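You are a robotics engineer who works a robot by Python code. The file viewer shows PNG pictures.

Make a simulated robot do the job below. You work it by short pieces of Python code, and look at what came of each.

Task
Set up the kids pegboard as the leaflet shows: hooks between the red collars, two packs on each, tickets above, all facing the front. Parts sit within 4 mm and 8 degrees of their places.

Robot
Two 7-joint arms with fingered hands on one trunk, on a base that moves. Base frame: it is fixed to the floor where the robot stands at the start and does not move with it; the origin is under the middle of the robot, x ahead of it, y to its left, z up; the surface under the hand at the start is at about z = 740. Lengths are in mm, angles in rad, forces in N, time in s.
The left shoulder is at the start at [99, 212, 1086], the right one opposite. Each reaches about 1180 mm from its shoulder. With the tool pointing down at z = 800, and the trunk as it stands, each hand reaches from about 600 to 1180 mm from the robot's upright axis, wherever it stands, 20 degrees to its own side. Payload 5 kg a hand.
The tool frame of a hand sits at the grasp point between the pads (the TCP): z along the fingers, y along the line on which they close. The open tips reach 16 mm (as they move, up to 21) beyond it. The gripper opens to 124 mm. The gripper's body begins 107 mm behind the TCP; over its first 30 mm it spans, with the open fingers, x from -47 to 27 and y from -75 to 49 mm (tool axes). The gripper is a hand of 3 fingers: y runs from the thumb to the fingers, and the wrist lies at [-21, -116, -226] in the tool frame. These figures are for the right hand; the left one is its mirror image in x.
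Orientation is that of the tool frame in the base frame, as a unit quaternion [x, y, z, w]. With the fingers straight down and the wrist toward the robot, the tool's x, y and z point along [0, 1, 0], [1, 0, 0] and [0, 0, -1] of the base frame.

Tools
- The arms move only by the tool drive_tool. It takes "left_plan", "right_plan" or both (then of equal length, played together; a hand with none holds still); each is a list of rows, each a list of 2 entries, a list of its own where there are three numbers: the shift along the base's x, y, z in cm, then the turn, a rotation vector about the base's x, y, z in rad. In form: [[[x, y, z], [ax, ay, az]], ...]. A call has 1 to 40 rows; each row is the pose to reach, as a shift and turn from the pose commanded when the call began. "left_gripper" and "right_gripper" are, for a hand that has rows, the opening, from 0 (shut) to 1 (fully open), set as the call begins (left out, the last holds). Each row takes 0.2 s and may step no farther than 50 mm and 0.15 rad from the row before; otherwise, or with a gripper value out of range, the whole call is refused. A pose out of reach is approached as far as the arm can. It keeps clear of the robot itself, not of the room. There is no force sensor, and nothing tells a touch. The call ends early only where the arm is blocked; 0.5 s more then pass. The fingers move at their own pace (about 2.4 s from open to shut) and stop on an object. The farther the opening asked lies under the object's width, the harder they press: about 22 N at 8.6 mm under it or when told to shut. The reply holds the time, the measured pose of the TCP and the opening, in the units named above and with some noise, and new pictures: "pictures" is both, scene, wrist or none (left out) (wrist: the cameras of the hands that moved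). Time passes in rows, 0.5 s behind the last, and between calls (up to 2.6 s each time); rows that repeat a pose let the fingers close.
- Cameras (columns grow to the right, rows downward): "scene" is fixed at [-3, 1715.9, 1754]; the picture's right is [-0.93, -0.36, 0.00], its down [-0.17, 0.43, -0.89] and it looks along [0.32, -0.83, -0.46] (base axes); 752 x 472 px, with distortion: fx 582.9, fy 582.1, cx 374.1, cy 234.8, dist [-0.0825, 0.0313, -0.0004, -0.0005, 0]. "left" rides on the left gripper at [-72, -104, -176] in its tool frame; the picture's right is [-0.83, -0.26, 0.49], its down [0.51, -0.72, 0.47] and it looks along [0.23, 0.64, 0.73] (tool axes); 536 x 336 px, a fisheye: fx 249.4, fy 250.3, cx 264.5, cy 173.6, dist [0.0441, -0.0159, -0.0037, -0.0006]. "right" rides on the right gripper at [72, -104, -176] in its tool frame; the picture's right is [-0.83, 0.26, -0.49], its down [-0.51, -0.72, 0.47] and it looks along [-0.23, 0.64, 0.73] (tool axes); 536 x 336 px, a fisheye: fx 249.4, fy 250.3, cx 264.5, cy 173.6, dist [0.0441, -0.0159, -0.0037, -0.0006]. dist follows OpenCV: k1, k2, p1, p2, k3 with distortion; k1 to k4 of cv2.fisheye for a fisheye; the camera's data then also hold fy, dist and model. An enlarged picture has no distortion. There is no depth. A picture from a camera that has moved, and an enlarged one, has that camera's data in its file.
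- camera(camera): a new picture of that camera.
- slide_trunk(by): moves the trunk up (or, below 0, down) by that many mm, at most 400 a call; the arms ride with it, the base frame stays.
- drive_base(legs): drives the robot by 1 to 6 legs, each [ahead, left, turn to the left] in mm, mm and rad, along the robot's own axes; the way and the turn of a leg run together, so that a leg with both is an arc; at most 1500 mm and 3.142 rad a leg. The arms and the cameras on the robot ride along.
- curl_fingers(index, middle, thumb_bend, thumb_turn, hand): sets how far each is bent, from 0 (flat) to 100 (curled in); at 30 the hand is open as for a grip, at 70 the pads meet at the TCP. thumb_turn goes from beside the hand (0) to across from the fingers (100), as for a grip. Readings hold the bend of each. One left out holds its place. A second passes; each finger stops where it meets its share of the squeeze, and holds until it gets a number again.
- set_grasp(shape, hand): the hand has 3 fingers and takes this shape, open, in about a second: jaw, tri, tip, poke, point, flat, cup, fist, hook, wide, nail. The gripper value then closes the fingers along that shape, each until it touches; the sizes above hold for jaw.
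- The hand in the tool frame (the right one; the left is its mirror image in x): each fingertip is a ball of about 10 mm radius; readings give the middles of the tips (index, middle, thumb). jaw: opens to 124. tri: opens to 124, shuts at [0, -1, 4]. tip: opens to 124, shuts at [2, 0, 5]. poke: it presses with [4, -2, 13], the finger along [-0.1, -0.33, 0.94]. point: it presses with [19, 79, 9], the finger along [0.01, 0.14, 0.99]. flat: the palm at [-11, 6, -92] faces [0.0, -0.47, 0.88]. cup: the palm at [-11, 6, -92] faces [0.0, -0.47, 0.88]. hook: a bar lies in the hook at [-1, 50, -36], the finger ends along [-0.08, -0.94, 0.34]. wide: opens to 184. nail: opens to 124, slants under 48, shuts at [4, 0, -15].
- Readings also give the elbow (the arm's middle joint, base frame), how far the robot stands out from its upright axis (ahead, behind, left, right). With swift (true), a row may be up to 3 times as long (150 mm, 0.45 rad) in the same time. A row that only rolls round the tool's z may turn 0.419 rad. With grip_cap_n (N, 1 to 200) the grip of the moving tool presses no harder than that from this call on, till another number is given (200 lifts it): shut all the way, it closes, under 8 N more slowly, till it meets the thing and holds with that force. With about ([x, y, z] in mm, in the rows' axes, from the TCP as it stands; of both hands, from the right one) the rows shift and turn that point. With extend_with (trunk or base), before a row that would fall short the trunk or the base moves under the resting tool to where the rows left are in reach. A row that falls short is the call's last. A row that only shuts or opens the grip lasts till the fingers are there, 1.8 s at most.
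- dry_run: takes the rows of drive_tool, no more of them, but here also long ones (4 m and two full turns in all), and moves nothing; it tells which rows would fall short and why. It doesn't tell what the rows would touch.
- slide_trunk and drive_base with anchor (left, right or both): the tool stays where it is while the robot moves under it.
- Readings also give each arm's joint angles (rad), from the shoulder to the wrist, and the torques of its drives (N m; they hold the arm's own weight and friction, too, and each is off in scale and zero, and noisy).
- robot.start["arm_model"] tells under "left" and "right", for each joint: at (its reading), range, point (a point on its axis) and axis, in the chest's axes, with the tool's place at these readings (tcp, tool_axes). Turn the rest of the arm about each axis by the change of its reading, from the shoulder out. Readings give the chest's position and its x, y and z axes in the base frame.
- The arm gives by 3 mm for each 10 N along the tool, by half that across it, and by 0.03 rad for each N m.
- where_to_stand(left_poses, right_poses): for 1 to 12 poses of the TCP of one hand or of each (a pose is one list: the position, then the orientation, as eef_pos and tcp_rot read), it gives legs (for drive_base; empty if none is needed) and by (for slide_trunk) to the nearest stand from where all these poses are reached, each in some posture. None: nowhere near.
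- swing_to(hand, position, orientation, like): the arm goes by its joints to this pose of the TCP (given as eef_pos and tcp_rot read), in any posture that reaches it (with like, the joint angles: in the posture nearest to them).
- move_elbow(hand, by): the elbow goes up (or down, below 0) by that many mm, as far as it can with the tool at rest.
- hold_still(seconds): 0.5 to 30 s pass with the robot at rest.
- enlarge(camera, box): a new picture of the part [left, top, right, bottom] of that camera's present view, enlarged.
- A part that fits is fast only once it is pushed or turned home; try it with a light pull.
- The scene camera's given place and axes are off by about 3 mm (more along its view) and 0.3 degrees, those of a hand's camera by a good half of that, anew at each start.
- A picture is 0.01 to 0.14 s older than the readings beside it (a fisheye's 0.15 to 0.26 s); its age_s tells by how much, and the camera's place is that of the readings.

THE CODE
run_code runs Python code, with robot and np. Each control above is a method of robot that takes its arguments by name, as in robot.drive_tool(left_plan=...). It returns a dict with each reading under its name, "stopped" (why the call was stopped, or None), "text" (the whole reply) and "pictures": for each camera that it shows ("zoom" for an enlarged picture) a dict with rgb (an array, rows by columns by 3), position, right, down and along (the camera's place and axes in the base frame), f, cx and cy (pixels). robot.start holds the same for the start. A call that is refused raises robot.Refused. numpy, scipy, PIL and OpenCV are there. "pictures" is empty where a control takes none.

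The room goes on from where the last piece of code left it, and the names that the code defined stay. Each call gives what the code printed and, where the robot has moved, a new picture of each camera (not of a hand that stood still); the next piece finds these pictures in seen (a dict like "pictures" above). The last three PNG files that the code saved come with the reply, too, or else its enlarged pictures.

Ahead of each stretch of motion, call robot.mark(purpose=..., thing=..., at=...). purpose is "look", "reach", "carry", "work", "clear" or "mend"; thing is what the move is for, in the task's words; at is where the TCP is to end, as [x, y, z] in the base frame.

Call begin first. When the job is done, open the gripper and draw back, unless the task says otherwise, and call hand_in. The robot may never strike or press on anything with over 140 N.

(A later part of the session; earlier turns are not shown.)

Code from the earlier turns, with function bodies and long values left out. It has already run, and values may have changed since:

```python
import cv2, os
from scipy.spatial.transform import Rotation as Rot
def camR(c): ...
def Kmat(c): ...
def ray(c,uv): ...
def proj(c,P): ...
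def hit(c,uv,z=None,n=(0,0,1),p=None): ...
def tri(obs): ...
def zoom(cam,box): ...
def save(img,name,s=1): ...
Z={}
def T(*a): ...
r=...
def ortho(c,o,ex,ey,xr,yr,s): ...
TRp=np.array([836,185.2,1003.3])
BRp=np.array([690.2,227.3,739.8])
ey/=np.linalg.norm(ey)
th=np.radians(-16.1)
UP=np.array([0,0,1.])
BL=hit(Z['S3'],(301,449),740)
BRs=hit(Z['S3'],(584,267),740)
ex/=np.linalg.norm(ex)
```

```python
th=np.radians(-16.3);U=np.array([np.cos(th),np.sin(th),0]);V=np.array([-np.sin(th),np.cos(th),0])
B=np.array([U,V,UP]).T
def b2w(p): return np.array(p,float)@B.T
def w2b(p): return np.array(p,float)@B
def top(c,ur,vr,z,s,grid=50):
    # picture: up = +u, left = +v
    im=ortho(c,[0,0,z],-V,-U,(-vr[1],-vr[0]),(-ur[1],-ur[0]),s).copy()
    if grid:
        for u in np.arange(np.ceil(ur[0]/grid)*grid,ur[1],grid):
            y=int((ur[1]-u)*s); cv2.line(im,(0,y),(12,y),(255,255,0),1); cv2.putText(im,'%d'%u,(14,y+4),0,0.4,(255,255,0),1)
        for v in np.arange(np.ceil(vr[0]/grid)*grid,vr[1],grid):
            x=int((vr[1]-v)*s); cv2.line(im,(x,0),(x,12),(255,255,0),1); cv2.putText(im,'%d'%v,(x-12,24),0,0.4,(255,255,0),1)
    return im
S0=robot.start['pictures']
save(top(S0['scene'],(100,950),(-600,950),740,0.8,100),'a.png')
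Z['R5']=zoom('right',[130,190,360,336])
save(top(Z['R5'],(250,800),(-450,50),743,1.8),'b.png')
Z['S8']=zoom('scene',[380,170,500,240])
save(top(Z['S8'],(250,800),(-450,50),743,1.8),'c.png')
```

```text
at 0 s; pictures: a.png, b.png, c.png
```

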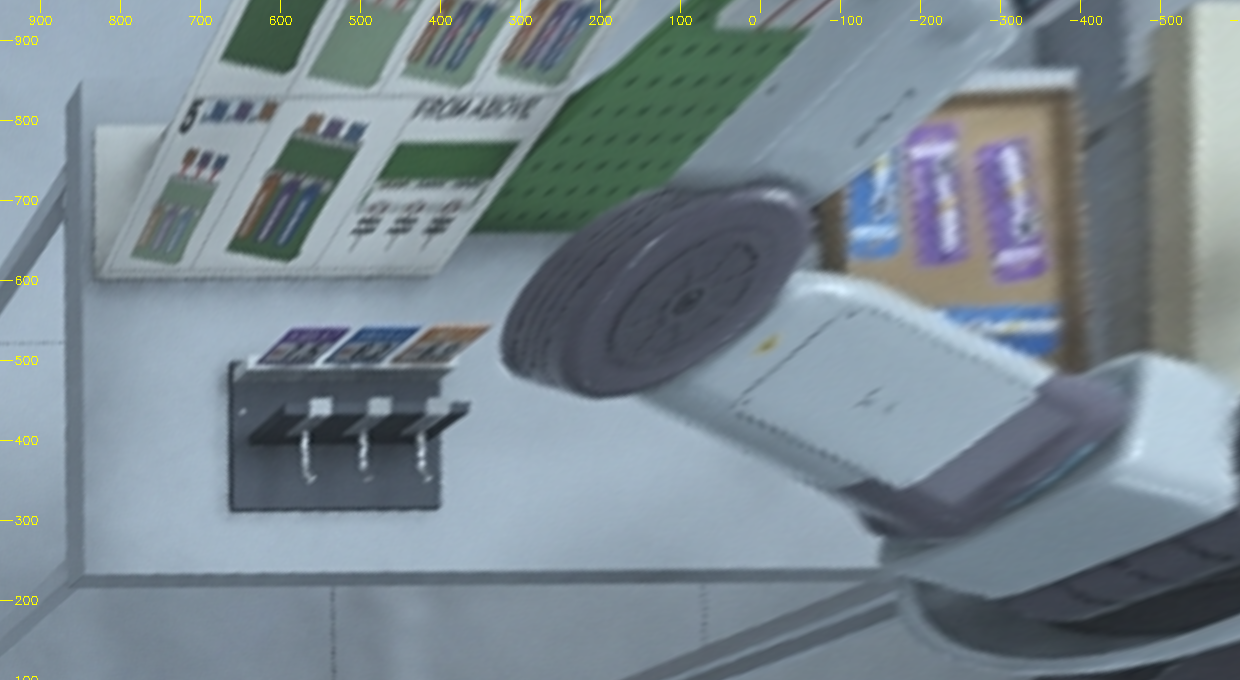

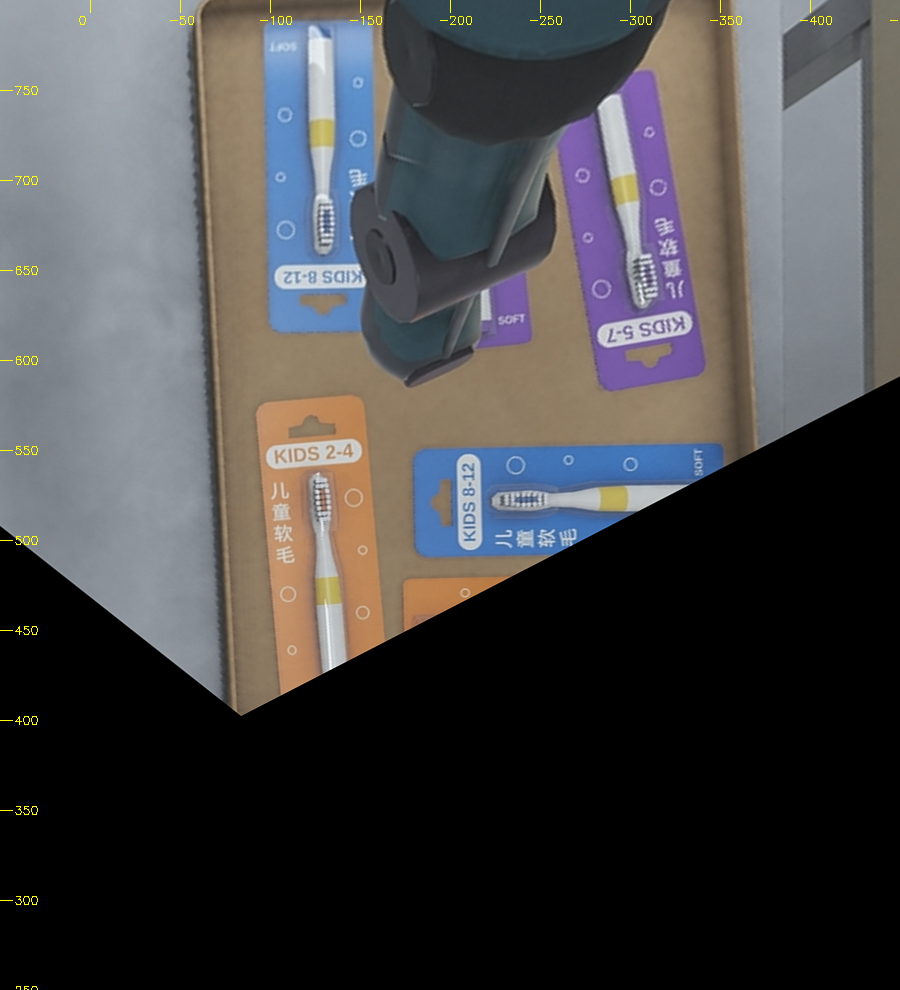

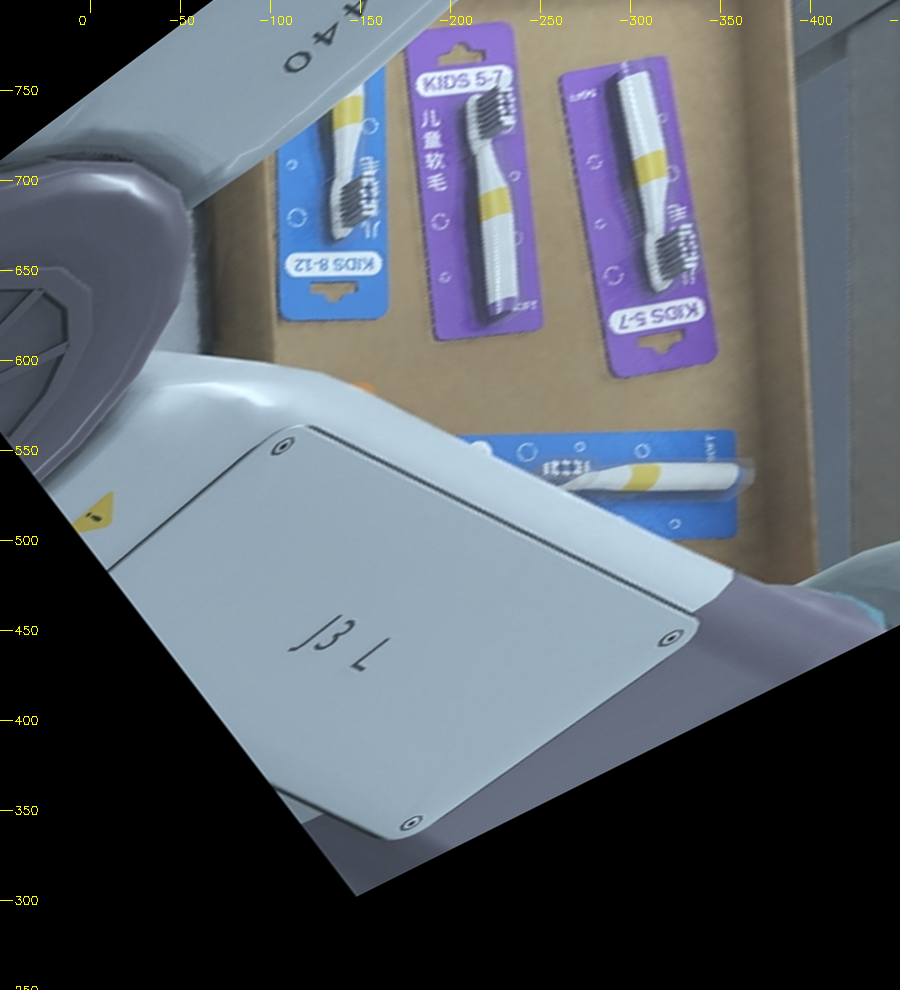

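```python
AM=robot.start['arm_model']
ST=dict(robot.start)
def rv(a,t):
    a=np.asarray(a,float);K=np.array([[0,-a[2],a[1]],[a[2],0,-a[0]],[-a[1],a[0],0]])
    return np.eye(3)+np.sin(t)*K+(1-np.cos(t))*K@K
MM={}
for h in AM:
    m=AM[h]; ax=np.array(m['axis'],float); ax/=np.linalg.norm(ax,axis=1)[:,None]
    MM[h]=dict(at=np.array(m['at']),ax=ax,pt=np.array(m['point'],float),tcp=np.array(m['tcp'],float),R=Rot.from_matrix(np.array(m['tool_axes']).T).as_matrix(),rng=np.array(m['range']))
def chest(st=None):
    st=st or ST
    return np.array(st['chest position'],float),Rot.from_matrix(np.array(st['chest axes']).T).as_matrix()
def fk(h,q,ch=None,full=False):
    m=MM[h]; cp,cR=ch if ch is not None else chest()
    R=cR.copy();t=cp.copy();pts=[];axs=[]
    for i in range(7):
        pts.append(R@m['pt'][i]+t);axs.append(R@m['ax'][i])
        Ri=rv(m['ax'][i],q[i]-m['at'][i]); t=t+R@(m['pt'][i]-Ri@m['pt'][i]); R=R@Ri
    p=R@m['tcp']+t; Rt=R@m['R']
    return (p,Rt,np.array(pts),np.array(axs)) if full else (p,Rt)
def ik(h,p,R,q0,ch=None,it=60,margin=0.03,center=0.0):
    m=MM[h];q=np.array(q0,float);lo=m['rng'][:,0]+margin;hi=m['rng'][:,1]-margin
    q=np.clip(q,lo,hi)
    for k in range(it):
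        pp,RR,pts,axs=fk(h,q,ch,True)
        e=np.r_[(p-pp)/300,Rot.from_matrix(R@RR.T).as_rotvec()]
        if np.linalg.norm(e)<1e-4 and (center==0 or k>25): break
        J=np.r_[np.cross(axs,pp-pts).T/300,axs.T]
        w=np.ones(7)
        for _ in range(3):
            Jw=J*w; Ji=Jw.T@np.linalg.inv(Jw@Jw.T+1e-4*np.eye(6)); dq=Ji@e
            if center and k<it-8:
                x=(q-(lo+hi)/2)/((hi-lo)/2); g=-center*x**5
                dq=dq+(np.diag(w)-Ji@Jw)@g
            s=np.abs(dq).max()
            if s>0.3: dq*=0.3/s
            bad=((q+dq<lo)|(q+dq>hi))&(w>0)&((q<=lo+1e-6)|(q>=hi-1e-6))
            if not bad.any(): break
            w[bad]=0
        q=np.clip(q+dq,lo,hi)
    pp,RR=fk(h,q,ch)
    return q,np.linalg.norm(p-pp)+300*np.linalg.norm(Rot.from_matrix(R@RR.T).as_rotvec())
def marg(h,q): r=MM[h]['rng']; return np.minimum(q-r[:,0],r[:,1]-q).min()
def Ryz(y,z):
    z=np.array(z,float);z/=np.linalg.norm(z);y=np.array(y,float);y=y-z*(y@z);y/=np.linalg.norm(y)
    return np.array([np.cross(y,z),y,z]).T
def quat(R): return Rot.from_matrix(R).as_quat()
def dirb(deg): return np.cos(np.radians(deg))*U+np.sin(np.radians(deg))*V
for h in MM:
    p,R,pts,axs=fk(h,ST[h+'_joint angles'],full=True);print(h,p,ST[h+'_eef_pos']);print(pts)
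rng=np.random.default_rng(0)
def sols(h,p,R,ch=None,n=8):
    out=[];r=MM[h]['rng']
    for i in range(n):
        q0=np.array(robot.start[h+'_joint angles']) if i==0 else np.r_[np.array(robot.start[h+'_joint angles'])[:4]+rng.normal(0,0.4,4),rng.uniform(r[4:,0],r[4:,1])]
        q,e=ik(h,p,R,q0,ch,center=0.3)
        if e<1 and not any(np.abs(q-o).max()<0.5 for o in out): out.append(q)
    return out
PO={
'hookA':('left',b2w([350,464,775]),Ryz(-V,-UP)),
'hookC':('left',b2w([350,605,775]),Ryz(-V,-UP)),
'railL':('left',b2w([572,338,1005]),Ryz(-V,-UP)),
'railR':('left',b2w([572,137,1005]),Ryz(-V,-UP)),
'tickA':('left',b2w([473,451,790]),Ryz(U,-UP)),
'tickC':('left',b2w([473,614,790]),Ryz(U,-UP)),
'slotL':('left',b2w([660,338,1140]),Ryz(U,-UP)),
'slotR':('left',b2w([660,137,1140]),Ryz(U,-UP)),
'O1 dn':('right',b2w([492,-130,755]),Ryz(V,-UP)),
'O2 dn':('right',b2w([450,-260,755]),Ryz(U,-UP)),
'P1 dn':('right',b2w([697,-212,755]),Ryz(V,-UP)),
'P2 dn':('right',b2w([673,-299,755]),Ryz(-V,-UP)),
'B1 dn':('right',b2w([701,-127,755]),Ryz(-V,-UP)),
'B2 dn':('right',b2w([522,-265,755]),Ryz(-U,-UP)),
'B2 up':('right',b2w([522,-265,755]),Ryz(U,-UP)),
'hangL dn':('right',b2w([510,338,890]),Ryz(V,U)),
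'hangR dn':('right',b2w([510,137,890]),Ryz(V,U)),
'hangM up':('right',b2w([510,237,890]),Ryz(-V,U)),
'hangR up':('right',b2w([510,137,890]),Ryz(-V,U)),
}
np.set_printoptions(precision=2)
for k,(h,p,R) in PO.items():
    print(k)
    for q in sols(h,p,R): print('   ',q,'m%.2f'%marg(h,q),'elbow',np.round(w2b(fk(h,q,full=True)[2][3])))
```

```text
left [ 654.1  335.9 1213.7] [653.6, 335.6, 1212.9]
[[  99.6  128.5 1086.8]
 [  99.6  212.3 1086.8]
 [ 179.9  331.2 1082.1]
 [ 386.   597.  1099.4]
 [ 452.1  536.4 1214.3]
 [ 538.5  357.2 1439.3]
 [ 571.5  357.2 1395.4]]
right [ 564.8 -207.  1096.6] [563.7, -205.7, 1096.6]
[[  99.6 -127.4 1086.8]
 [  99.6 -211.1 1086.8]
 [ 183.7 -326.5 1071.6]
 [ 402.2 -582.5 1060.7]
 [ 438.2 -476.7 1154.3]
 [ 449.3 -228.1 1322.3]
 [ 482.3 -228.1 1278.3]]
hookA
    [ 1.08  1.51 -0.62  2.18  2.05 -1.27 -1.34] m0.34 elbow [ -51.  702. 1053.]
    [ 2.62 -0.32  2.21  2.18  1.24  1.55 -0.34] m0.08 elbow [ 485.  236. 1256.]
    [ 1.21  1.52 -0.76  2.18 -1.08  1.26  1.79] m0.34 elbow [ -50.  703. 1059.]
hookC
    [ 1.2   1.57 -0.76  1.89  2.17 -1.41 -1.65] m0.60 elbow [ -64.  701. 1080.]
    [ 1.72  1.57 -1.27  1.89 -0.97  1.41  1.49] m0.60 elbow [ -64.  701. 1080.]
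    [ 0.94  1.57 -0.5   1.89 -0.98  1.41  1.49] m0.60 elbow [ -64.  701. 1079.]
    [ 0.5   1.44  0.05  1.89  2.07 -1.53 -1.58] m0.48 elbow [ -70.  695. 1023.]
railL
    [ 2.03  0.89 -1.02  1.83  2.08 -1.58 -0.83] m0.43 elbow [ 247.  661. 1048.]
    [ 2.3   0.96 -1.4   1.83 -0.92  1.42  2.21] m0.59 elbow [ 223.  672. 1124.]
railR
    [ 2.05  0.6  -1.06  1.95  1.92 -1.44 -0.47] m0.56 elbow [ 363.  580. 1042.]
    [ 2.3   0.67 -1.37  1.95 -1.06  1.23  2.57] m0.43 elbow [ 339.  601. 1131.]
    [-0.56  2.46  1.43  1.95  2.29 -1.04 -0.72] m0.10 elbow [ 314.  597. 1227.]
tickA
    [ 1.26  1.42 -0.77  2.39  0.97 -1.06  0.74] m0.13 elbow [ -20.  704. 1023.]
    [ 1.7   1.46 -1.24  2.39 -2.17  1.   -2.35] m0.13 elbow [ -16.  708. 1054.]
    [ 1.1   1.38 -0.59  2.39 -2.17  1.1  -2.43] m0.13 elbow [ -22.  701. 1004.]
    [ 1.89  1.46 -1.44  2.39  0.96 -0.98  0.81] m0.13 elbow [ -15.  708. 1064.]
tickC
    [ 1.21  1.61 -0.77  2.1   1.31 -0.77  0.32] m0.41 elbow [ -74.  699. 1095.]
    [ 0.23  2.31 -0.3   2.1   0.   -0.04  2.05] m0.25 elbow [  84.  620. 1364.]
    [ 0.81  0.59  0.39  2.1  -2.27  1.76  2.96] m0.05 elbow [ 55. 528. 710.]
    [ 1.89 -0.37  1.43  2.1   2.45  1.95  1.35] m0.03 elbow [496. 220. 950.]
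    [ 0.57  1.1   0.22  2.1   1.14 -1.28  0.11] m0.41 elbow [-62. 650. 874.]
slotL
    [ 2.38  0.82 -1.17  1.9   1.4  -1.58  0.77] m0.43 elbow [ 271.  643. 1162.]
    [ 2.44  0.84 -1.25  1.9  -1.72  1.53 -2.36] m0.47 elbow [ 262.  645. 1179.]
slotR
    [ 2.49  0.51 -1.28  1.93  1.37 -1.62  1.13] m0.39 elbow [ 376.  542. 1222.]
    [ 2.54  0.52 -1.33  1.93 -1.74  1.57 -2.01] m0.43 elbow [ 367.  544. 1238.]
O1 dn
    [ 1.1   1.6  -0.79  2.45  1.68 -0.76 -0.58] m0.06 elbow [ 315. -627. 1089.]
    [ 0.13  2.4  -0.24  2.45 -2.4  -0.19 -2.62] m0.06 elbow [ 437. -437. 1373.]
    [ 0.38  1.09  0.17  2.45  1.52 -1.3  -0.56] m0.06 elbow [ 257. -590.  869.]
O2 dn
P1 dn
    [ 1.18  1.37 -0.65  1.9   1.9  -1.13 -0.97] m0.61 elbow [ 367. -597. 1002.]
    [ 1.17  1.37 -0.65  1.9  -1.25  1.13  2.18] m0.61 elbow [ 367. -597. 1002.]
    [ 2.51 -0.21  2.15  1.9   1.59  1.63  0.25] m0.19 elbow [ 574.   20. 1214.]
    [ 1.93  1.44 -1.51  1.9  -1.12  0.99  2.11] m0.61 elbow [ 378. -599. 1063.]
P2 dn
    [ 2.09  1.3  -1.7   2.13  1.14 -1.98  2.67] m0.03 elbow [ 437. -562. 1064.]
    [ 1.17 -0.31  0.6   2.13 -1.24 -1.82  0.63] m0.09 elbow [370.  20. 705.]
    [ 2.19  1.29 -1.81  2.13 -1.98  1.95 -0.45] m0.06 elbow [ 440. -560. 1076.]
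B1 dn
    [ 2.3   0.89 -1.93  2.    1.39 -1.92  2.95] m0.05 elbow [ 566. -421. 1105.]
    [ 2.38  0.87 -2.03  2.   -1.71  1.86 -0.18] m0.14 elbow [ 569. -413. 1130.]
B2 dn
    [ 1.43  1.4  -0.99  2.16  1.93 -1.82 -2.08] m0.18 elbow [ 374. -597. 1025.]
    [ 2.    1.43 -1.61  2.16 -1.18  1.73  1.02] m0.27 elbow [ 383. -596. 1065.]
B2 up
hangL dn
    [ 1.12  0.13 -1.25  2.27 -0.74 -1.33 -0.67] m0.24 elbow [ 388. -134.  669.]
    [ 2.73 -0.33 -2.32  2.27 -2.83  1.86 -2.06] m0.03 elbow [ 486.  108. 1289.]
hangR dn
hangM up
    [ 0.69 -0.29 -0.98  1.93 -1.87 -1.8   2.5 ] m0.11 elbow [154.  -3. 639.]
    [ 0.63 -0.33 -0.94  1.93  1.22  1.72 -0.62] m0.07 elbow [122.   7. 644.]
hangR up
    [ 0.57 -0.17 -0.92  2.16 -1.86 -1.69  2.46] m0.24 elbow [118. -74. 619.]
    [ 0.5  -0.22 -0.87  2.16  1.24  1.6  -0.65] m0.18 elbow [ 81. -58. 627.]
at 0 s; pictures: none, as the robot has not moved
```

```python
import time
CH0=chest(robot.start)
def ch_at(u,v,hd):
    Rz=Rot.from_euler('z',th+np.radians(hd)).as_matrix()
    return b2w([u,v,0])+Rz@CH0[0],Rz@CH0[1]
# fast vectorised IK over many seeds
def fkv(h,Q,ch):
    m=MM[h];N=len(Q);R=np.tile(ch[1],(N,1,1));t=np.tile(ch[0],(N,1));pts=np.zeros((N,7,3));axs=np.zeros((N,7,3))
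    for i in range(7):
        pts[:,i]=R@m['pt'][i]+t;axs[:,i]=R@m['ax'][i]
        a=m['ax'][i];K=np.array([[0,-a[2],a[1]],[a[2],0,-a[0]],[-a[1],a[0],0]]);d=(Q[:,i]-m['at'][i])[:,None,None]
        Ri=np.eye(3)+np.sin(d)*K+(1-np.cos(d))*(K@K)
        t=t+np.einsum('nij,nj->ni',R,m['pt'][i]-Ri@m['pt'][i]);R=R@Ri
    return R@m['tcp']+t,R@m['R'],pts,axs
def ikv(h,p,R,Q,ch,it=40):
    m=MM[h];lo,hi=m['rng'].T;Q=Q.copy()
    for k in range(it):
        pp,RR,pts,axs=fkv(h,Q,ch)
        e=np.c_[(p-pp)/300,Rot.from_matrix(R@RR.transpose(0,2,1)).as_rotvec()]
        J=np.concatenate([np.cross(axs,pp[:,None]-pts)/300,axs],2).transpose(0,2,1)
        Ji=J.transpose(0,2,1)@np.linalg.inv(J@J.transpose(0,2,1)+1e-3*np.eye(6))
        dq=np.einsum('nij,nj->ni',Ji,e)
        if k<it-6:
            g=-0.3*np.clip((Q-(lo+hi)/2)/((hi-lo)/2),-1.2,1.2)**5
            dq+=g-np.einsum('nij,nj->ni',Ji@J,g)
        s=np.abs(dq).max(1,keepdims=True);Q+=dq*np.minimum(1,0.4/np.maximum(s,1e-9))
    pp,RR,pts,axs=fkv(h,Q,ch)
    e=np.linalg.norm(p-pp,axis=1)+300*np.linalg.norm(Rot.from_matrix(R@RR.transpose(0,2,1)).as_rotvec(),axis=1)
    mg=np.minimum(Q-lo,hi-Q).min(1)
    return Q,e,mg,pts
def seeds(h,n=12):
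    q0=np.array(robot.start[h+'_joint angles']);r=MM[h]['rng']
    return np.array([np.r_[np.array([1.6,0.8,-1,1.8])+rng.normal(0,0.3,4),rng.uniform(r[4:,0],r[4:,1])] for i in range(n)])
SE={h:seeds(h) for h in MM}
def best(k,ch):
    h,p,R=PO[k];Q,e,mg,pts=ikv(h,p,R,SE[h],ch)
    mg=np.where(e<2,mg,-1);i=np.argmax(mg);return mg[i],Q[i],pts[i]
keys=list(PO)
print(keys);t0=time.time()
for u in (-150,-300):
  for v in (0,150,300):
    for hd in (16,0,-20):
        ch=ch_at(u,v,hd)
        print(u,v,hd,' '.join('%5.2f'%best(k,ch)[0] for k in keys))
print(time.time()-t0)
```

```text
['hookA', 'hookC', 'railL', 'railR', 'tickA', 'tickC', 'slotL', 'slotR', 'O1 dn', 'O2 dn', 'P1 dn', 'P2 dn', 'B1 dn', 'B2 dn', 'B2 up', 'hangL dn', 'hangR dn', 'hangM up', 'hangR up']
-150 0 16  0.64  0.54  0.52  0.66  0.44  0.70  0.53  0.47  0.42  0.02  0.86  0.17  0.19  0.19  0.18  0.40  0.07  0.15  0.25
-150 0 0  0.53  0.74  0.49  0.59  0.33  0.61  0.48  0.44  0.56  0.12  0.84  0.26  0.25  0.23  0.29  0.47  0.22  0.02  0.15
-150 0 -20  0.43  0.44  0.68  0.56  0.27  0.59  0.34  0.28  0.78  0.30  0.60  0.33  0.23  0.22  0.48  0.14  0.40 -0.16  0.00
-150 150 16  0.44  0.62  0.65  0.60  0.32  0.46  0.48  0.45  0.53  0.18  0.71  0.29  0.19  0.22  0.34  0.14 -0.05  0.30  0.23
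-150 150 0  0.31  0.52  0.65  0.61  0.18  0.35  0.45  0.42  0.64  0.25  0.71  0.30  0.27  0.14  0.41  0.29  0.08  0.21  0.32
-150 150 -20  0.23  0.44  0.59  0.62  0.07  0.29  0.28  0.28  0.84  0.40  0.60  0.39  0.32  0.16  0.58  0.46  0.26  0.07  0.20
-150 300 16  0.34  0.43  0.58  0.39  0.30  0.32  0.46  0.22  0.74  0.45  0.51  0.54  0.29  0.44  0.59 -0.02 -0.02  0.16  0.06
-150 300 0  0.20  0.30  0.59  0.66  0.15  0.19  0.43  0.38  0.77  0.48  0.49  0.40  0.31  0.22  0.63  0.11  0.07  0.30  0.19
-150 300 -20  0.07  0.22  0.60  0.66 -0.01  0.08  0.28  0.31  0.77  0.60 -1.00  0.49  0.39  0.10  0.78  0.29  0.23  0.26  0.34
-300 0 16  0.69  0.49  0.38  0.55  0.84  1.00  0.60  0.47  0.84  0.37  0.68  0.30  0.27  0.14  0.55  0.66  0.37  0.18  0.28
-300 0 0  0.69  0.51  0.40  0.59  0.69  0.95  0.56  0.51  0.86  0.49 -1.00  0.35  0.31  0.12  0.69  0.49  0.53  0.02  0.15
-300 0 -20  0.72  0.70  0.43  0.55  0.58  0.88  0.43  0.45  0.64  0.70 -1.00 -1.00 -1.00 -0.07  0.84  0.10  0.50 -0.24 -0.06
-300 150 16  0.80  0.70  0.51  0.35  0.72  0.85  0.54  0.24  0.86  0.50  0.21  0.48  0.33  0.15  0.69  0.43  0.27  0.32  0.39
-300 150 0  0.68  0.70  0.55  0.66  0.55  0.70  0.52  0.49  0.84  0.60 -1.00  0.44  0.37  0.07  0.79  0.60  0.42  0.20  0.30
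-300 150 -20  0.56  0.73  0.50  0.58  0.41  0.60  0.45  0.45  0.79  0.79 -1.00 -1.00 -1.00 -1.00  0.94  0.40  0.63  0.01  0.14
-300 300 16  0.75  0.81  0.43  0.04  0.69  0.72  0.34 -1.00  0.70  0.74 -1.00  0.67  0.46  0.28  0.92  0.29  0.30  0.42  0.36
-300 300 0  0.58  0.67  0.65  0.56  0.53  0.56  0.50  0.38  0.68  0.80 -1.00  0.56  0.46  0.01  1.01  0.44  0.41  0.34  0.39
-300 300 -20  0.42  0.55  0.63  0.58  0.35  0.42  0.45  0.43  0.61  0.98 -1.00 -1.00 -1.00 -1.00  1.04  0.66  0.61  0.19  0.28
19.366631269454956
at 0 s; pictures: none, as the robot has not moved
```

```python
PO['P2 up']=('right',b2w([673,-299,755]),Ryz(V,-UP))
PO['B1 up']=('right',b2w([701,-127,755]),Ryz(V,-UP))
PO['endM up']=('right',b2w([585,237,890]),Ryz(-V,U))
PO['endR up']=('right',b2w([585,137,890]),Ryz(-V,U))
PO['endL dn']=('right',b2w([585,338,890]),Ryz(V,U))
PO['hangM dn']=('right',b2w([510,237,890]),Ryz(V,U))
for st in [(-200,150,0),(-220,200,5),(-220,120,5)]:
    ch=ch_at(*st);print(st)
    for k in PO:
        m,q,pts=best(k,ch);print('  %-9s %.2f'%(k,m),q,np.round(w2b(pts[3])),np.round(w2b(pts[5])))
def pose(k): return [float(x) for x in np.r_[PO[k][1],quat(PO[k][2])]]
r=robot.where_to_stand(left_poses=[pose(k) for k in ['hookA','hookC','railL','railR','tickA','tickC','slotL','slotR']],right_poses=[pose(k) for k in ['O1 dn','O2 dn','P1 dn','P2 up','B1 up','B2 up','hangL dn','hangM dn','hangM up','hangR up','endM up','endL dn']])
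print(r['text'])
r=robot.dry_run(left_plan=[[[-10,0,-10],[0,0,-0.8]],[[-20,0,-30],[0,0,-1.8]]]);print(r)
```

```text
(-200, 150, 0)
  hookA     0.43 [ 1.79  1.4  -1.32  2.09 -1.15  1.1   2.09] [   8.  828. 1049.] [ 371.  580. 1000.]
  hookC     0.63 [ 1.75  1.53 -1.29  1.89 -1.    1.23  1.76] [ -49.  839. 1073.] [ 371.  721. 1000.]
  railL     0.62 [ 2.3   0.85 -1.41  1.53 -1.02  1.38  2.27] [ 240.  699. 1125.] [ 593.  454. 1230.]
  railR     0.59 [ 2.11  0.51 -1.12  1.52  1.82 -1.42 -0.56] [ 332.  569. 1064.] [ 593.  253. 1230.]
  tickA     0.30 [ 1.9   1.27 -1.4   2.22 -2.27  1.17 -2.07] [  70.  808. 1040.] [ 357.  472. 1015.]
  tickC     0.46 [ 1.77  1.5  -1.28  2.06 -2.07  0.93 -2.43] [ -34.  837. 1067.] [ 357.  635. 1015.]
  slotL     0.49 [ 2.48  0.73 -1.38  1.57 -1.84  1.51 -2.32] [ 262.  657. 1198.] [ 544.  359. 1365.]
  slotR     0.43 [ 2.54  0.41 -1.46  1.47 -1.85  1.52 -2.1 ] [ 326.  522. 1239.] [ 544.  158. 1365.]
  O1 dn     0.78 [ 1.82  1.1  -1.3   1.74  1.95 -1.18 -1.08] [ 133. -472. 1004.] [ 513. -246.  980.]
  O2 dn     0.35 [ 1.44  1.46 -1.02  2.16 -2.23  0.98 -2.27] [ -25. -533. 1042.] [ 334. -281.  980.]
  P1 dn     0.63 [ 2.09  0.72 -1.62  0.85 -0.9   1.38  1.59] [ 280. -350. 1043.] [ 718. -328.  980.]
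  P2 dn     0.34 [ 2.24  0.77 -1.87  1.33 -2.02  1.67 -0.99] [ 266. -371. 1090.] [ 652. -183.  980.]
  B1 dn     0.30 [ 2.27  0.5  -1.95  1.25 -1.87  1.71 -0.82] [ 336. -261. 1105.] [680. -11. 980.]
  B2 dn     0.13 [ 2.26  0.85 -1.91  1.33 -1.18  1.88  0.46] [ 239. -400. 1096.] [ 638. -244.  980.]
  B2 up     0.53 [ 1.68  1.33 -1.21  1.98 -2.18  0.98 -2.35] [  32. -518. 1026.] [ 406. -286.  980.]
  hangL dn  0.38 [ 1.72  0.41 -1.52  2.13 -0.39 -1.04 -0.13] [ 302. -219.  879.] [285. 222. 911.]
  hangR dn  0.18 [ 0.7   0.   -0.22  2.33 -2.58  0.9   1.22] [-33. -53. 612.] [285.  21. 911.]
  hangM up  0.21 [ 0.89 -0.19 -0.83  1.87 -1.47 -1.55  2.53] [ 44.  56. 644.] [285. 353. 869.]
  hangR up  0.31 [ 0.81 -0.09 -0.7   2.04 -1.4  -1.42  2.47] [  9.   6. 625.] [285. 253. 869.]
  P2 up     0.55 [ 2.08  0.8  -1.6   0.79 -0.9   1.46  1.48] [ 257. -378. 1043.] [ 694. -415.  980.]
  B1 up     0.73 [ 2.1   0.68 -1.64  0.96 -0.91  1.28  1.71] [ 293. -332. 1046.] [ 722. -243.  980.]
  endM up   0.21 [ 1.02 -0.2  -0.77  1.72 -1.38 -1.52  2.59] [100.  56. 667.] [360. 353. 869.]
  endR up   0.30 [ 0.93 -0.1  -0.64  1.89  1.82  1.4  -0.63] [ 68.   7. 643.] [360. 253. 869.]
  endL dn   0.54 [ 1.77  0.41 -1.5   1.97 -0.36 -0.89 -0.08] [ 312. -218.  899.] [360. 222. 911.]
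  hangM dn  0.26 [ 1.01  0.33 -0.75  2.26 -0.03 -0.76 -1.06] [  92. -195.  668.] [285. 121. 911.]
(-220, 200, 5)
  hookA     0.47 [ 1.9   1.17 -1.41  2.04 -1.22  1.09  2.21] [  33.  864. 1028.] [ 371.  580. 1000.]
  hookC     0.63 [ 1.85  1.33 -1.35  1.89 -1.08  1.22  1.9 ] [ -37.  887. 1043.] [ 371.  721. 1000.]
  railL     0.65 [ 2.31  0.63 -1.44  1.41 -1.02  1.35  2.27] [ 242.  707. 1137.] [ 593.  454. 1230.]
  railR     0.59 [ 2.14  0.28 -1.15  1.34  1.79 -1.41 -0.6 ] [ 319.  563. 1073.] [ 593.  253. 1230.]
  tickA     0.37 [ 1.97  1.02 -1.46  2.14 -2.3   1.25 -2.01] [  99.  832. 1026.] [ 357.  472. 1015.]
  tickC     0.48 [ 1.93  1.28 -1.42  2.03 -2.14  1.02 -2.33] [ -10.  881. 1046.] [ 357.  635. 1015.]
  slotL     0.47 [ 2.5   0.52 -1.42  1.44 -1.83  1.46 -2.31] [ 255.  661. 1218.] [ 544.  359. 1365.]
  slotR     0.44 [ 2.46  0.17 -1.33  1.27  1.18 -1.56  0.98] [ 315.  506. 1215.] [ 544.  158. 1365.]
  O1 dn     0.84 [ 1.93  1.25 -1.45  1.67 -1.06  1.17  1.91] [ 114. -427. 1041.] [ 513. -246.  980.]
  O2 dn     0.44 [ 1.16  1.64 -0.81  2.08 -2.13  0.78 -2.33] [ -43. -477. 1105.] [ 334. -281.  980.]
  P1 dn     0.54 [ 2.08  0.8  -1.6   0.7  -0.88  1.47  1.47] [ 282. -286. 1042.] [ 718. -328.  980.]
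  P2 dn     0.37 [ 2.2   0.92 -1.81  1.27 -2.08  1.64 -1.09] [ 246. -332. 1078.] [ 652. -183.  980.]
  B1 dn     0.31 [ 2.25  0.67 -1.91  1.25 -1.94  1.7  -0.89] [ 316. -236. 1095.] [680. -11. 980.]
  B2 dn     0.20 [ 2.1  -0.2   1.65  1.26 -2.05 -1.81  2.13] [ 364.  100. 1038.] [ 638. -244.  980.]
  B2 up     0.61 [ 1.64  1.48 -1.21  1.91  1.07 -0.86  0.69] [   9. -467. 1058.] [ 406. -286.  980.]
  hangL dn  0.31 [ 0.99  0.27 -0.69  2.21 -0.08 -0.78 -1.09] [ 96. -89. 659.] [285. 222. 911.]
  hangR dn  0.17 [ 0.69  0.13 -0.04  2.34 -2.44  0.88  1.23] [-35. -57. 615.] [285.  21. 911.]
  hangM up  0.29 [ 0.85 -0.11 -0.67  1.97 -1.43 -1.47  2.49] [ 23.  85. 632.] [285. 353. 869.]
  hangR up  0.37 [ 0.76 -0.03 -0.51  2.12  1.81  1.34 -0.71] [-12.  40. 617.] [285. 253. 869.]
  P2 up     0.43 [ 2.06  0.83 -1.56  0.56 -0.91  1.57  1.35] [ 270. -300. 1038.] [ 694. -415.  980.]
  B1 up     0.65 [ 2.09  0.78 -1.62  0.86 -0.9   1.35  1.62] [ 286. -281. 1044.] [ 722. -243.  980.]
  endM up   0.29 [ 0.98 -0.11 -0.61  1.82  1.79  1.44 -0.6 ] [ 78.  88. 651.] [360. 353. 869.]
  endR up   0.37 [ 0.89 -0.03 -0.46  1.97  1.87  1.31 -0.67] [ 48.  44. 633.] [360. 253. 869.]
  endL dn   0.47 [ 1.12  0.3  -0.7   2.04 -0.01 -0.7  -1.03] [ 150. -100.  691.] [360. 222. 911.]
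  hangM dn  0.21 [ 0.88  0.4  -0.5   2.3   0.16 -0.72 -1.22] [  51. -160.  661.] [285. 121. 911.]
(-220, 120, 5)
  hookA     0.55 [ 1.87  1.27 -1.37  1.97 -1.14  1.16  2.03] [ -11.  800. 1036.] [ 371.  580. 1000.]
  hookC     0.70 [ 1.85  1.38 -1.35  1.76 -1.02  1.31  1.74] [ -59.  812. 1051.] [ 371.  721. 1000.]
  railL     0.59 [ 2.31  0.72 -1.44  1.38 -1.    1.42  2.17] [ 214.  661. 1133.] [ 593.  454. 1230.]
  railR     0.60 [ 2.37  0.46 -1.52  1.39 -1.02  1.23  2.38] [ 281.  559. 1161.] [ 593.  253. 1230.]
  tickA     0.41 [ 1.97  1.16 -1.46  2.11 -2.23  1.13 -2.15] [  41.  782. 1039.] [ 357.  472. 1015.]
  tickC     0.58 [ 1.86  1.36 -1.34  1.93  1.11 -0.95  0.61] [ -49.  810. 1049.] [ 357.  635. 1015.]
  slotL     0.49 [ 2.48  0.63 -1.4   1.44 -1.82  1.45 -2.41] [ 229.  625. 1204.] [ 544.  359. 1365.]
  slotR     0.45 [ 2.44  0.31 -1.32  1.36  1.2  -1.56  0.93] [ 300.  492. 1205.] [ 544.  158. 1365.]
  O1 dn     0.76 [ 1.82  1.16 -1.3   1.75  1.96 -1.14 -1.05] [ 143. -487. 1012.] [ 513. -246.  980.]
  O2 dn     0.34 [ 1.34  1.51 -0.94  2.18 -2.26  0.97 -2.19] [  -8. -551. 1058.] [ 334. -281.  980.]
  P1 dn     0.66 [ 2.09  0.8  -1.62  0.88 -0.9   1.35  1.62] [ 282. -366. 1044.] [ 718. -328.  980.]
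  P2 dn     0.32 [ 2.23  0.84 -1.86  1.33 -2.02  1.68 -0.97] [ 271. -383. 1088.] [ 652. -183.  980.]
  B1 dn     0.28 [ 2.27  0.55 -1.94  1.23 -1.87  1.72 -0.81] [ 340. -267. 1103.] [680. -11. 980.]
  B2 dn     0.12 [ 2.25  0.92 -1.88  1.34 -1.18  1.88  0.5 ] [ 244. -414. 1091.] [ 638. -244.  980.]
  B2 up     0.51 [ 1.59  1.39 -1.13  2.   -2.2   0.99 -2.3 ] [  43. -535. 1031.] [ 406. -286.  980.]
  hangL dn  0.42 [ 1.73  0.44 -1.5   2.1  -0.38 -1.06 -0.11] [ 310. -219.  885.] [285. 222. 911.]
  hangR dn  0.20 [ 0.71 -0.03 -0.16  2.31 -2.63  0.9   1.21] [-34. -55. 613.] [285.  21. 911.]
  hangM up  0.21 [ 0.93 -0.19 -0.77  1.82 -1.48 -1.57  2.55] [ 50.  47. 650.] [285. 353. 869.]
  hangR up  0.31 [ 0.84 -0.09 -0.64  2.01 -1.42 -1.45  2.48] [ 16.  -5. 628.] [285. 253. 869.]
  P2 up     0.58 [ 2.08  0.88 -1.6   0.84 -0.89  1.43  1.52] [ 256. -398. 1044.] [ 694. -415.  980.]
  B1 up     0.75 [ 2.1   0.74 -1.64  0.97 -0.91  1.26  1.74] [ 296. -345. 1047.] [ 722. -243.  980.]
  endM up   0.21 [ 1.05 -0.19 -0.71  1.67 -1.39 -1.54  2.6 ] [103.  49. 673.] [360. 353. 869.]
  endR up   0.31 [ 0.96 -0.09 -0.58  1.85  1.8   1.42 -0.61] [ 72.  -2. 647.] [360. 253. 869.]
  endL dn   0.57 [ 1.77  0.44 -1.48  1.94 -0.36 -0.91 -0.06] [ 319. -219.  904.] [360. 222. 911.]
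  hangM dn  0.28 [ 0.97  0.29 -0.65  2.23 -0.03 -0.77 -1.12] [  87. -183.  658.] [285. 121. 911.]
legs: []
by: 200.0
{'stopped': None, 'text': 'every row is in reach\nleft fingertips at the last pose, as now bent (base frame): [[429.0, 268.0, 909.0], [453.0, 262.0, 908.0], [470.0, 405.0, 911.0]]', 'every row is in reach': '', 'left fingertips at the last pose, as now bent (base frame)': [[429.0, 268.0, 909.0], [453.0, 262.0, 908.0], [470.0, 405.0, 911.0]], 'pictures': {}}
at 0 s; pictures: scene
```

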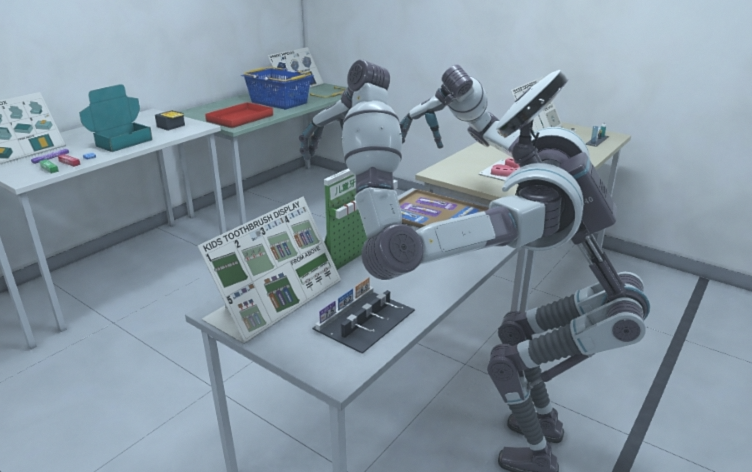

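```python
def ch_h(u,v,hd,dz,k=1.0):
    pit=np.radians(36.2)*max(0,1-k*dz/288)
    Rz=Rot.from_euler('z',th+np.radians(hd)).as_matrix()
    return b2w([u,v,0])+Rz@np.array([83.5*pit/np.radians(36.2),0,1098.6+dz]),Rz@Rot.from_euler('y',pit).as_matrix()
keys=['hookA','railL','railR','tickA','slotL','slotR','O1 dn','O2 dn','P1 dn','P2 up','P2 dn','B1 up','B2 up','B2 dn','hangL dn','hangM dn','hangM up','hangR up']
print(' '*16,keys)
for dz in (100,200):
  for st in [(0,0,16),(-80,100,5),(-150,100,5),(-150,180,0),(-150,100,-10)]:
    ch=ch_h(*st,dz);res=[best(k,ch) for k in keys]
    print('%3d %-16s'%(dz,st),' '.join('%5.2f'%r[0] for r in res),np.round(w2b(res[-1][2][3])))
```

```text
['hookA', 'railL', 'railR', 'tickA', 'slotL', 'slotR', 'O1 dn', 'O2 dn', 'P1 dn', 'P2 up', 'P2 dn', 'B1 up', 'B2 up', 'B2 dn', 'hangL dn', 'hangM dn', 'hangM up', 'hangR up']
100 (0, 0, 16)        0.47  0.71  0.58  0.26  0.56  0.53  0.21 -0.10  0.75  0.77  0.22  0.73  0.02  0.42  0.40  0.21  0.15  0.28 [  81. -111.  719.]
100 (-80, 100, 5)     0.39  0.73  0.70  0.23  0.62  0.59  0.52  0.17  0.91  0.83  0.35  0.96  0.31  0.29  0.38  0.23  0.24  0.31 [-12. -39. 716.]
100 (-150, 100, 5)    0.54  0.74  0.73  0.38  0.69  0.65  0.70  0.31  0.85  0.77  0.40  0.90  0.47  0.27  0.49  0.35  0.23  0.31 [-16. -35. 718.]
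100 (-150, 180, 0)    0.42  0.74  0.77  0.30  0.63  0.61  0.82  0.42  0.70  0.61  0.46  0.81  0.59  0.23  0.42  0.31  0.28  0.37 [-48.   4. 713.]
100 (-150, 100, -10)  0.45  0.73  0.74  0.28  0.58  0.54  0.85  0.41  0.70  0.67  0.44  0.77  0.59  0.26  0.54  0.48  0.13  0.26 [-16. -41. 728.]
200 (0, 0, 16)        0.65  0.80  0.67  0.44  0.58  0.54  0.41  0.11  0.95  0.96  0.36  0.93  0.23  0.50  0.61  0.43  0.12  0.23 [  27. -106.  829.]
200 (-80, 100, 5)     0.58  0.82  0.79  0.41  0.64  0.69  0.72  0.36  0.94  0.87  0.51  0.94  0.51  0.38  0.60  0.46  0.22  0.33 [-34. -51. 819.]
200 (-150, 100, 5)    0.73  0.83  0.78  0.57  0.79  0.79  0.91  0.50  0.64  0.60  0.55  0.74  0.66  0.34  0.71  0.57  0.21  0.32 [-41. -44. 821.]
200 (-150, 180, 0)    0.60  0.85  0.83  0.48  0.79  0.75  1.00  0.61 -1.00 -1.00  0.62  0.46  0.78  0.30  0.64  0.54  0.28  0.38 [-74.  -2. 817.]
200 (-150, 100, -10)  0.63  0.85  0.83  0.46  0.69  0.69  0.97  0.61 -1.00 -1.00  0.57 -1.00  0.79  0.29  0.54  0.69  0.13  0.26 [-50. -35. 831.]
at 0 s; pictures: none, as the robot has not moved
```

```python
CMD={h:(np.array(robot.start[h+'_eef_pos'],float),Rot.from_quat(robot.start[h+'_tcp_rot']).as_matrix()) for h in ('left','right')}
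LOG=[]
def upd(r):
    global ST
    ST={**ST,**{k:v for k,v in r.items() if k!='pictures'}}; LOG.append({k:v for k,v in r.items() if k!='pictures'}); return r
robot.mark(purpose='reach',thing='hook',at=[float(x) for x in b2w([350,464,775])])
r=upd(robot.slide_trunk(by=200,anchor='both'));print(r['text'])
```

```text
time: 3.7
left_eef_pos: [653.1, 334.8, 1211.6]
left_tcp_rot: [0.707, 0.707, -0.001, 0.0]
left_opening: 123.6
left_shape: jaw
left_bend: [30.0, 30.0, 30.0, 97.0]
left_fingertips: [[-9.4, 71.6, 4.4], [15.8, 70.6, 4.9], [-0.3, -71.7, 1.6]]
left_joint angles: [1.58, 1.154, -0.738, 2.096, 1.183, -1.616, 0.768]
left_joint torques: [30.18, 10.26, 15.57, -1.46, -0.59, 1.11, 0.16]
left_elbow: [269.9, 636.1, 1228.6]
right_eef_pos: [563.5, -207.1, 1095.6]
right_tcp_rot: [0.707, 0.707, -0.001, -0.001]
right_opening: 123.8
right_shape: jaw
right_bend: [30.0, 30.0, 30.0, 97.0]
right_fingertips: [[9.2, 70.6, 4.1], [-16.3, 71.5, 4.7], [-0.1, -72.3, 2.1]]
right_joint angles: [1.48, 1.079, -0.918, 2.426, 0.969, -1.648, 1.154]
right_joint torques: [28.2, 11.33, 15.9, 0.85, -0.98, 0.59, 0.14]
right_elbow: [292.2, -620.3, 1187.7]
trunk travel left (down, up): [-475.0, 88.0]
robot x, y, heading: [-0.2, -0.3, 0.003]
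stands out: [749.0, 260.0, 733.0, 706.0]
chest position: [41.6, -0.1, 1293.8]
chest axes: [[0.9215, 0.0, -0.3883], [0.0, 1.0, 0.0], [0.3883, 0.0, 0.9215]]
at 4 s; pictures: scene
```

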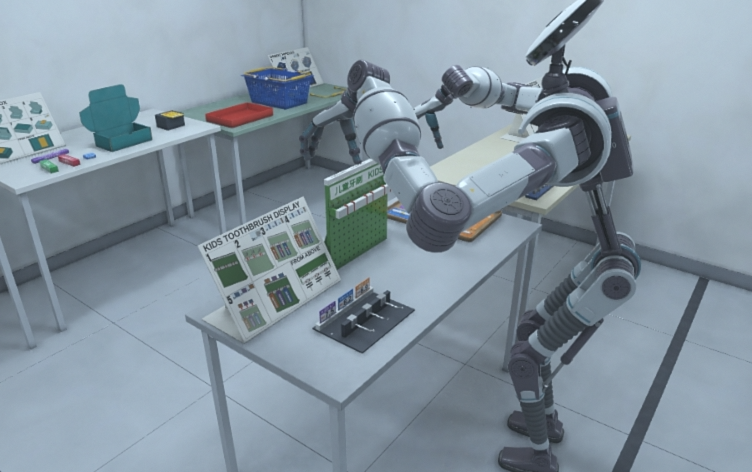

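```python
Z['S10']=zoom('scene',[320,155,395,225])
Z['S11']=zoom('scene',[330,185,392,224])
Z['S12']=zoom('scene',[320,155,385,190])
for h in MM: print(fk(h,ST[h+'_joint angles'])[0],ST[h+'_eef_pos'])
CH1=chest()
def ch_at(u,v,hd):
    Rz=Rot.from_euler('z',th+np.radians(hd)).as_matrix()
    return b2w([u,v,0])+Rz@CH1[0],Rz@CH1[1]
print(' '*16,keys)
for st in [(-80,100,5),(-120,130,5),(-150,100,5),(-150,150,5),(-120,130,0),(-120,130,16),(-100,200,0)]:
    ch=ch_at(*st);res=[best(k,ch) for k in keys]
    print('%-16s'%(st,),' '.join('%5.2f'%r[0] for r in res),np.round(w2b(res[-1][2][3])))
```

```text
[ 654.13  335.33 1212.68] [653.1, 334.8, 1211.6]
[ 564.11 -207.19 1095.6 ] [563.5, -207.1, 1095.6]
                 ['hookA', 'railL', 'railR', 'tickA', 'slotL', 'slotR', 'O1 dn', 'O2 dn', 'P1 dn', 'P2 up', 'P2 dn', 'B1 up', 'B2 up', 'B2 dn', 'hangL dn', 'hangM dn', 'hangM up', 'hangR up']
(-80, 100, 5)     0.53  0.78  0.74  0.37  0.60  0.66  0.67  0.32  0.96  0.88  0.46  0.95  0.47  0.38  0.56  0.42  0.22  0.33 [-33. -51. 810.]
(-120, 130, 5)    0.58  0.87  0.86  0.43  0.71  0.71  0.80  0.43  0.88  0.78  0.51  0.95  0.58  0.35  0.57  0.45  0.25  0.36 [-48. -34. 808.]
(-150, 100, 5)    0.68  0.82  0.77  0.52  0.77  0.74  0.85  0.46  0.76  0.73  0.51  0.85  0.62  0.34  0.66  0.53  0.22  0.33 [-38. -45. 811.]
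(-150, 150, 5)    0.62  0.87  0.84  0.49  0.78  0.73  0.89  0.51  0.66  0.57  0.55  0.79  0.66  0.33  0.59  0.48  0.27  0.37 [-58. -22. 808.]
(-120, 130, 0)    0.54  0.82  0.81  0.40  0.66  0.67  0.84  0.46  0.79  0.74  0.52  0.89  0.61  0.34  0.61  0.49  0.23  0.34 [-51. -31. 809.]
(-120, 130, 16)   0.67  0.86  0.69  0.52  0.82  0.60  0.72  0.38  0.93  0.85  0.50  1.02  0.52  0.38  0.49  0.37  0.29  0.38 [-41. -41. 808.]
(-100, 200, 0)    0.43  0.74  0.79  0.32  0.61  0.65  0.85  0.50  0.76  0.64  0.56  0.90  0.65  0.33  0.49  0.39  0.31  0.41 [-77.   4. 808.]
at 4 s; pictures: 039_zoom.png, 040_zoom.png, 041_zoom.png
```

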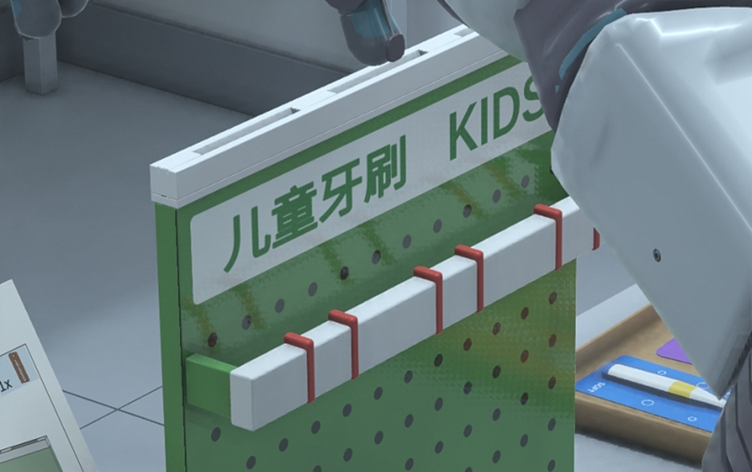

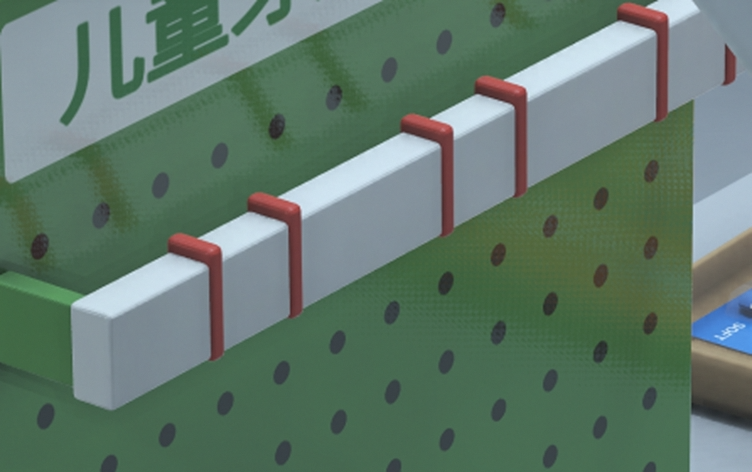

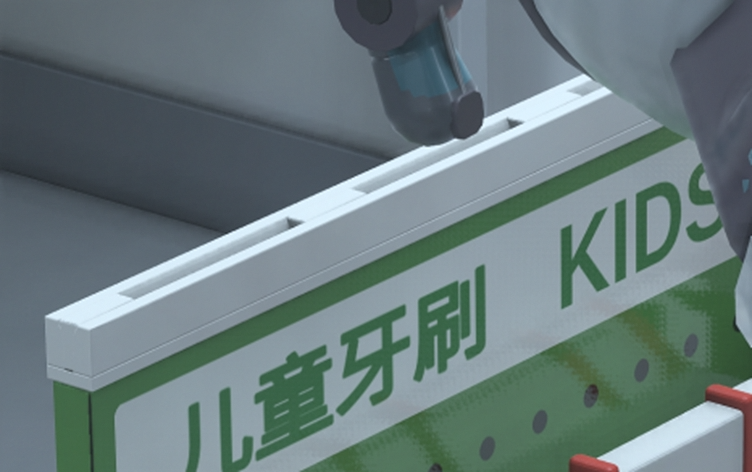

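```python
tgt=b2w([-130,130,0]);dth=th+np.radians(5)
way=Rot.from_euler('z',-dth/2).apply(tgt)
print(way,dth)
r=upd(robot.drive_base(legs=[[float(way[0]),float(way[1]),float(dth)]]));print(r['text'])
```

```text
[-103.74  151.79    0.  ] -0.19722220547535924
time: 5.5
left_eef_pos: [617.3, 364.4, 1212.3]
left_tcp_rot: [0.773, 0.634, -0.001, 0.002]
left_opening: 123.6
left_shape: jaw
left_bend: [30.0, 30.0, 30.0, 97.0]
left_fingertips: [[-9.4, 71.6, 4.4], [15.8, 70.6, 4.9], [-0.3, -71.7, 1.6]]
left_joint angles: [1.58, 1.154, -0.737, 2.096, 1.185, -1.616, 0.768]
left_joint torques: [29.62, 9.23, 16.26, -1.44, -0.54, 1.19, 0.18]
left_elbow: [298.5, 735.5, 1229.6]
right_eef_pos: [424.4, -150.4, 1097.0]
right_tcp_rot: [0.773, 0.634, -0.001, 0.002]
right_opening: 123.8
right_shape: jaw
right_bend: [30.0, 30.0, 30.0, 97.0]
right_fingertips: [[9.2, 70.6, 4.1], [-16.3, 71.5, 4.7], [-0.1, -72.3, 2.1]]
right_joint angles: [1.48, 1.08, -0.916, 2.428, 0.967, -1.646, 1.154]
right_joint torques: [28.27, 10.05, 15.62, -0.08, -1.11, 0.55, 0.07]
right_elbow: [74.2, -501.9, 1188.5]
trunk travel left (down, up): [-476.0, 88.0]
robot x, y, heading: [-87.9, 159.3, -0.2]
stands out: [748.0, 260.0, 735.0, 704.0]
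chest position: [-48.6, 156.3, 1293.0]
chest axes: [[0.9038, -0.1813, -0.3877], [0.1959, 0.9806, -0.0019], [0.3805, -0.0743, 0.9218]]
at 6 s; pictures: scene, right, left
```

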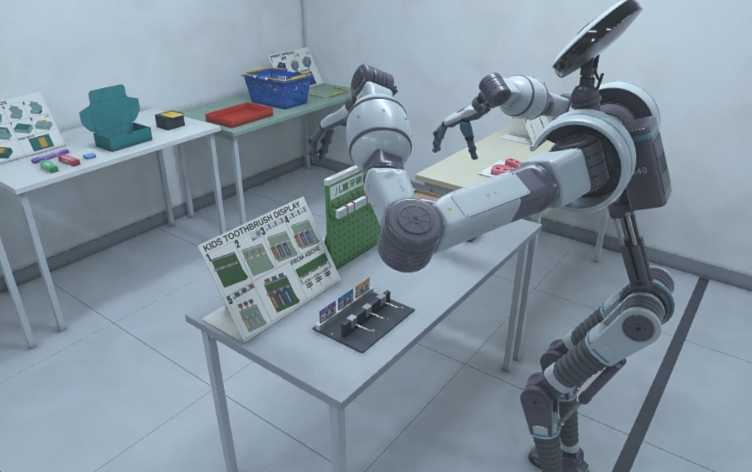

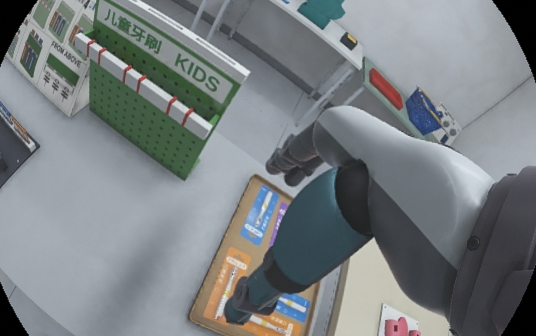

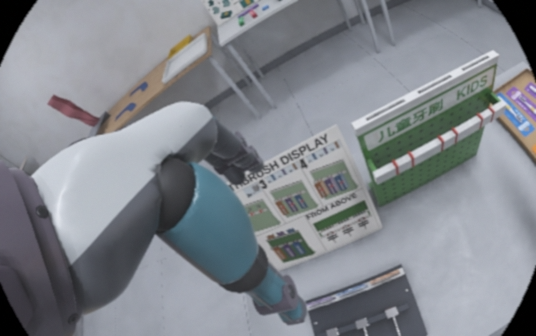

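```python
for h in CMD: CMD[h]=(np.array(ST[h+'_eef_pos'],float),Rot.from_quat(ST[h+'_tcp_rot']).as_matrix())
def cur(cam): return robot.camera(camera=cam)['pictures'][cam]
def look(cam,Ps,pad=12,c=None):
    c=c or cur(cam); uv=np.atleast_2d(proj(c,b2w(Ps)))
    lo=uv.min(0)-pad;hi=uv.max(0)+pad;H,W=c['rgb'].shape[:2]
    z=zoom(cam,[max(0,lo[0]),max(0,lo[1]),min(W,hi[0]),min(H,hi[1])]);z['cam']=cam;z['st']=dict(ST);return z
Z['R10']=look('right',[[615,400,990],[615,75,990],[660,75,1080],[660,400,1080],[660,75,800]],4)
Z['L10']=look('left',[[615,400,990],[615,230,990],[660,230,1080],[660,400,1080],[660,400,800]],4)
Z['L11']=look('left',[[473,410,800],[473,650,800],[330,430,780],[330,620,780]],4)
save(top(Z['R10'],(560,700),(50,420),988,2.5),'a.png')
save(ortho(Z['R10'],b2w([655,237,740]),-V,-UP,(-170,170),(-350,0),2.5),'b.png')
save(Z['L11']['rgb'],'c.png',1.6)
```

```text
at 6 s; pictures: a.png, b.png, c.png
```

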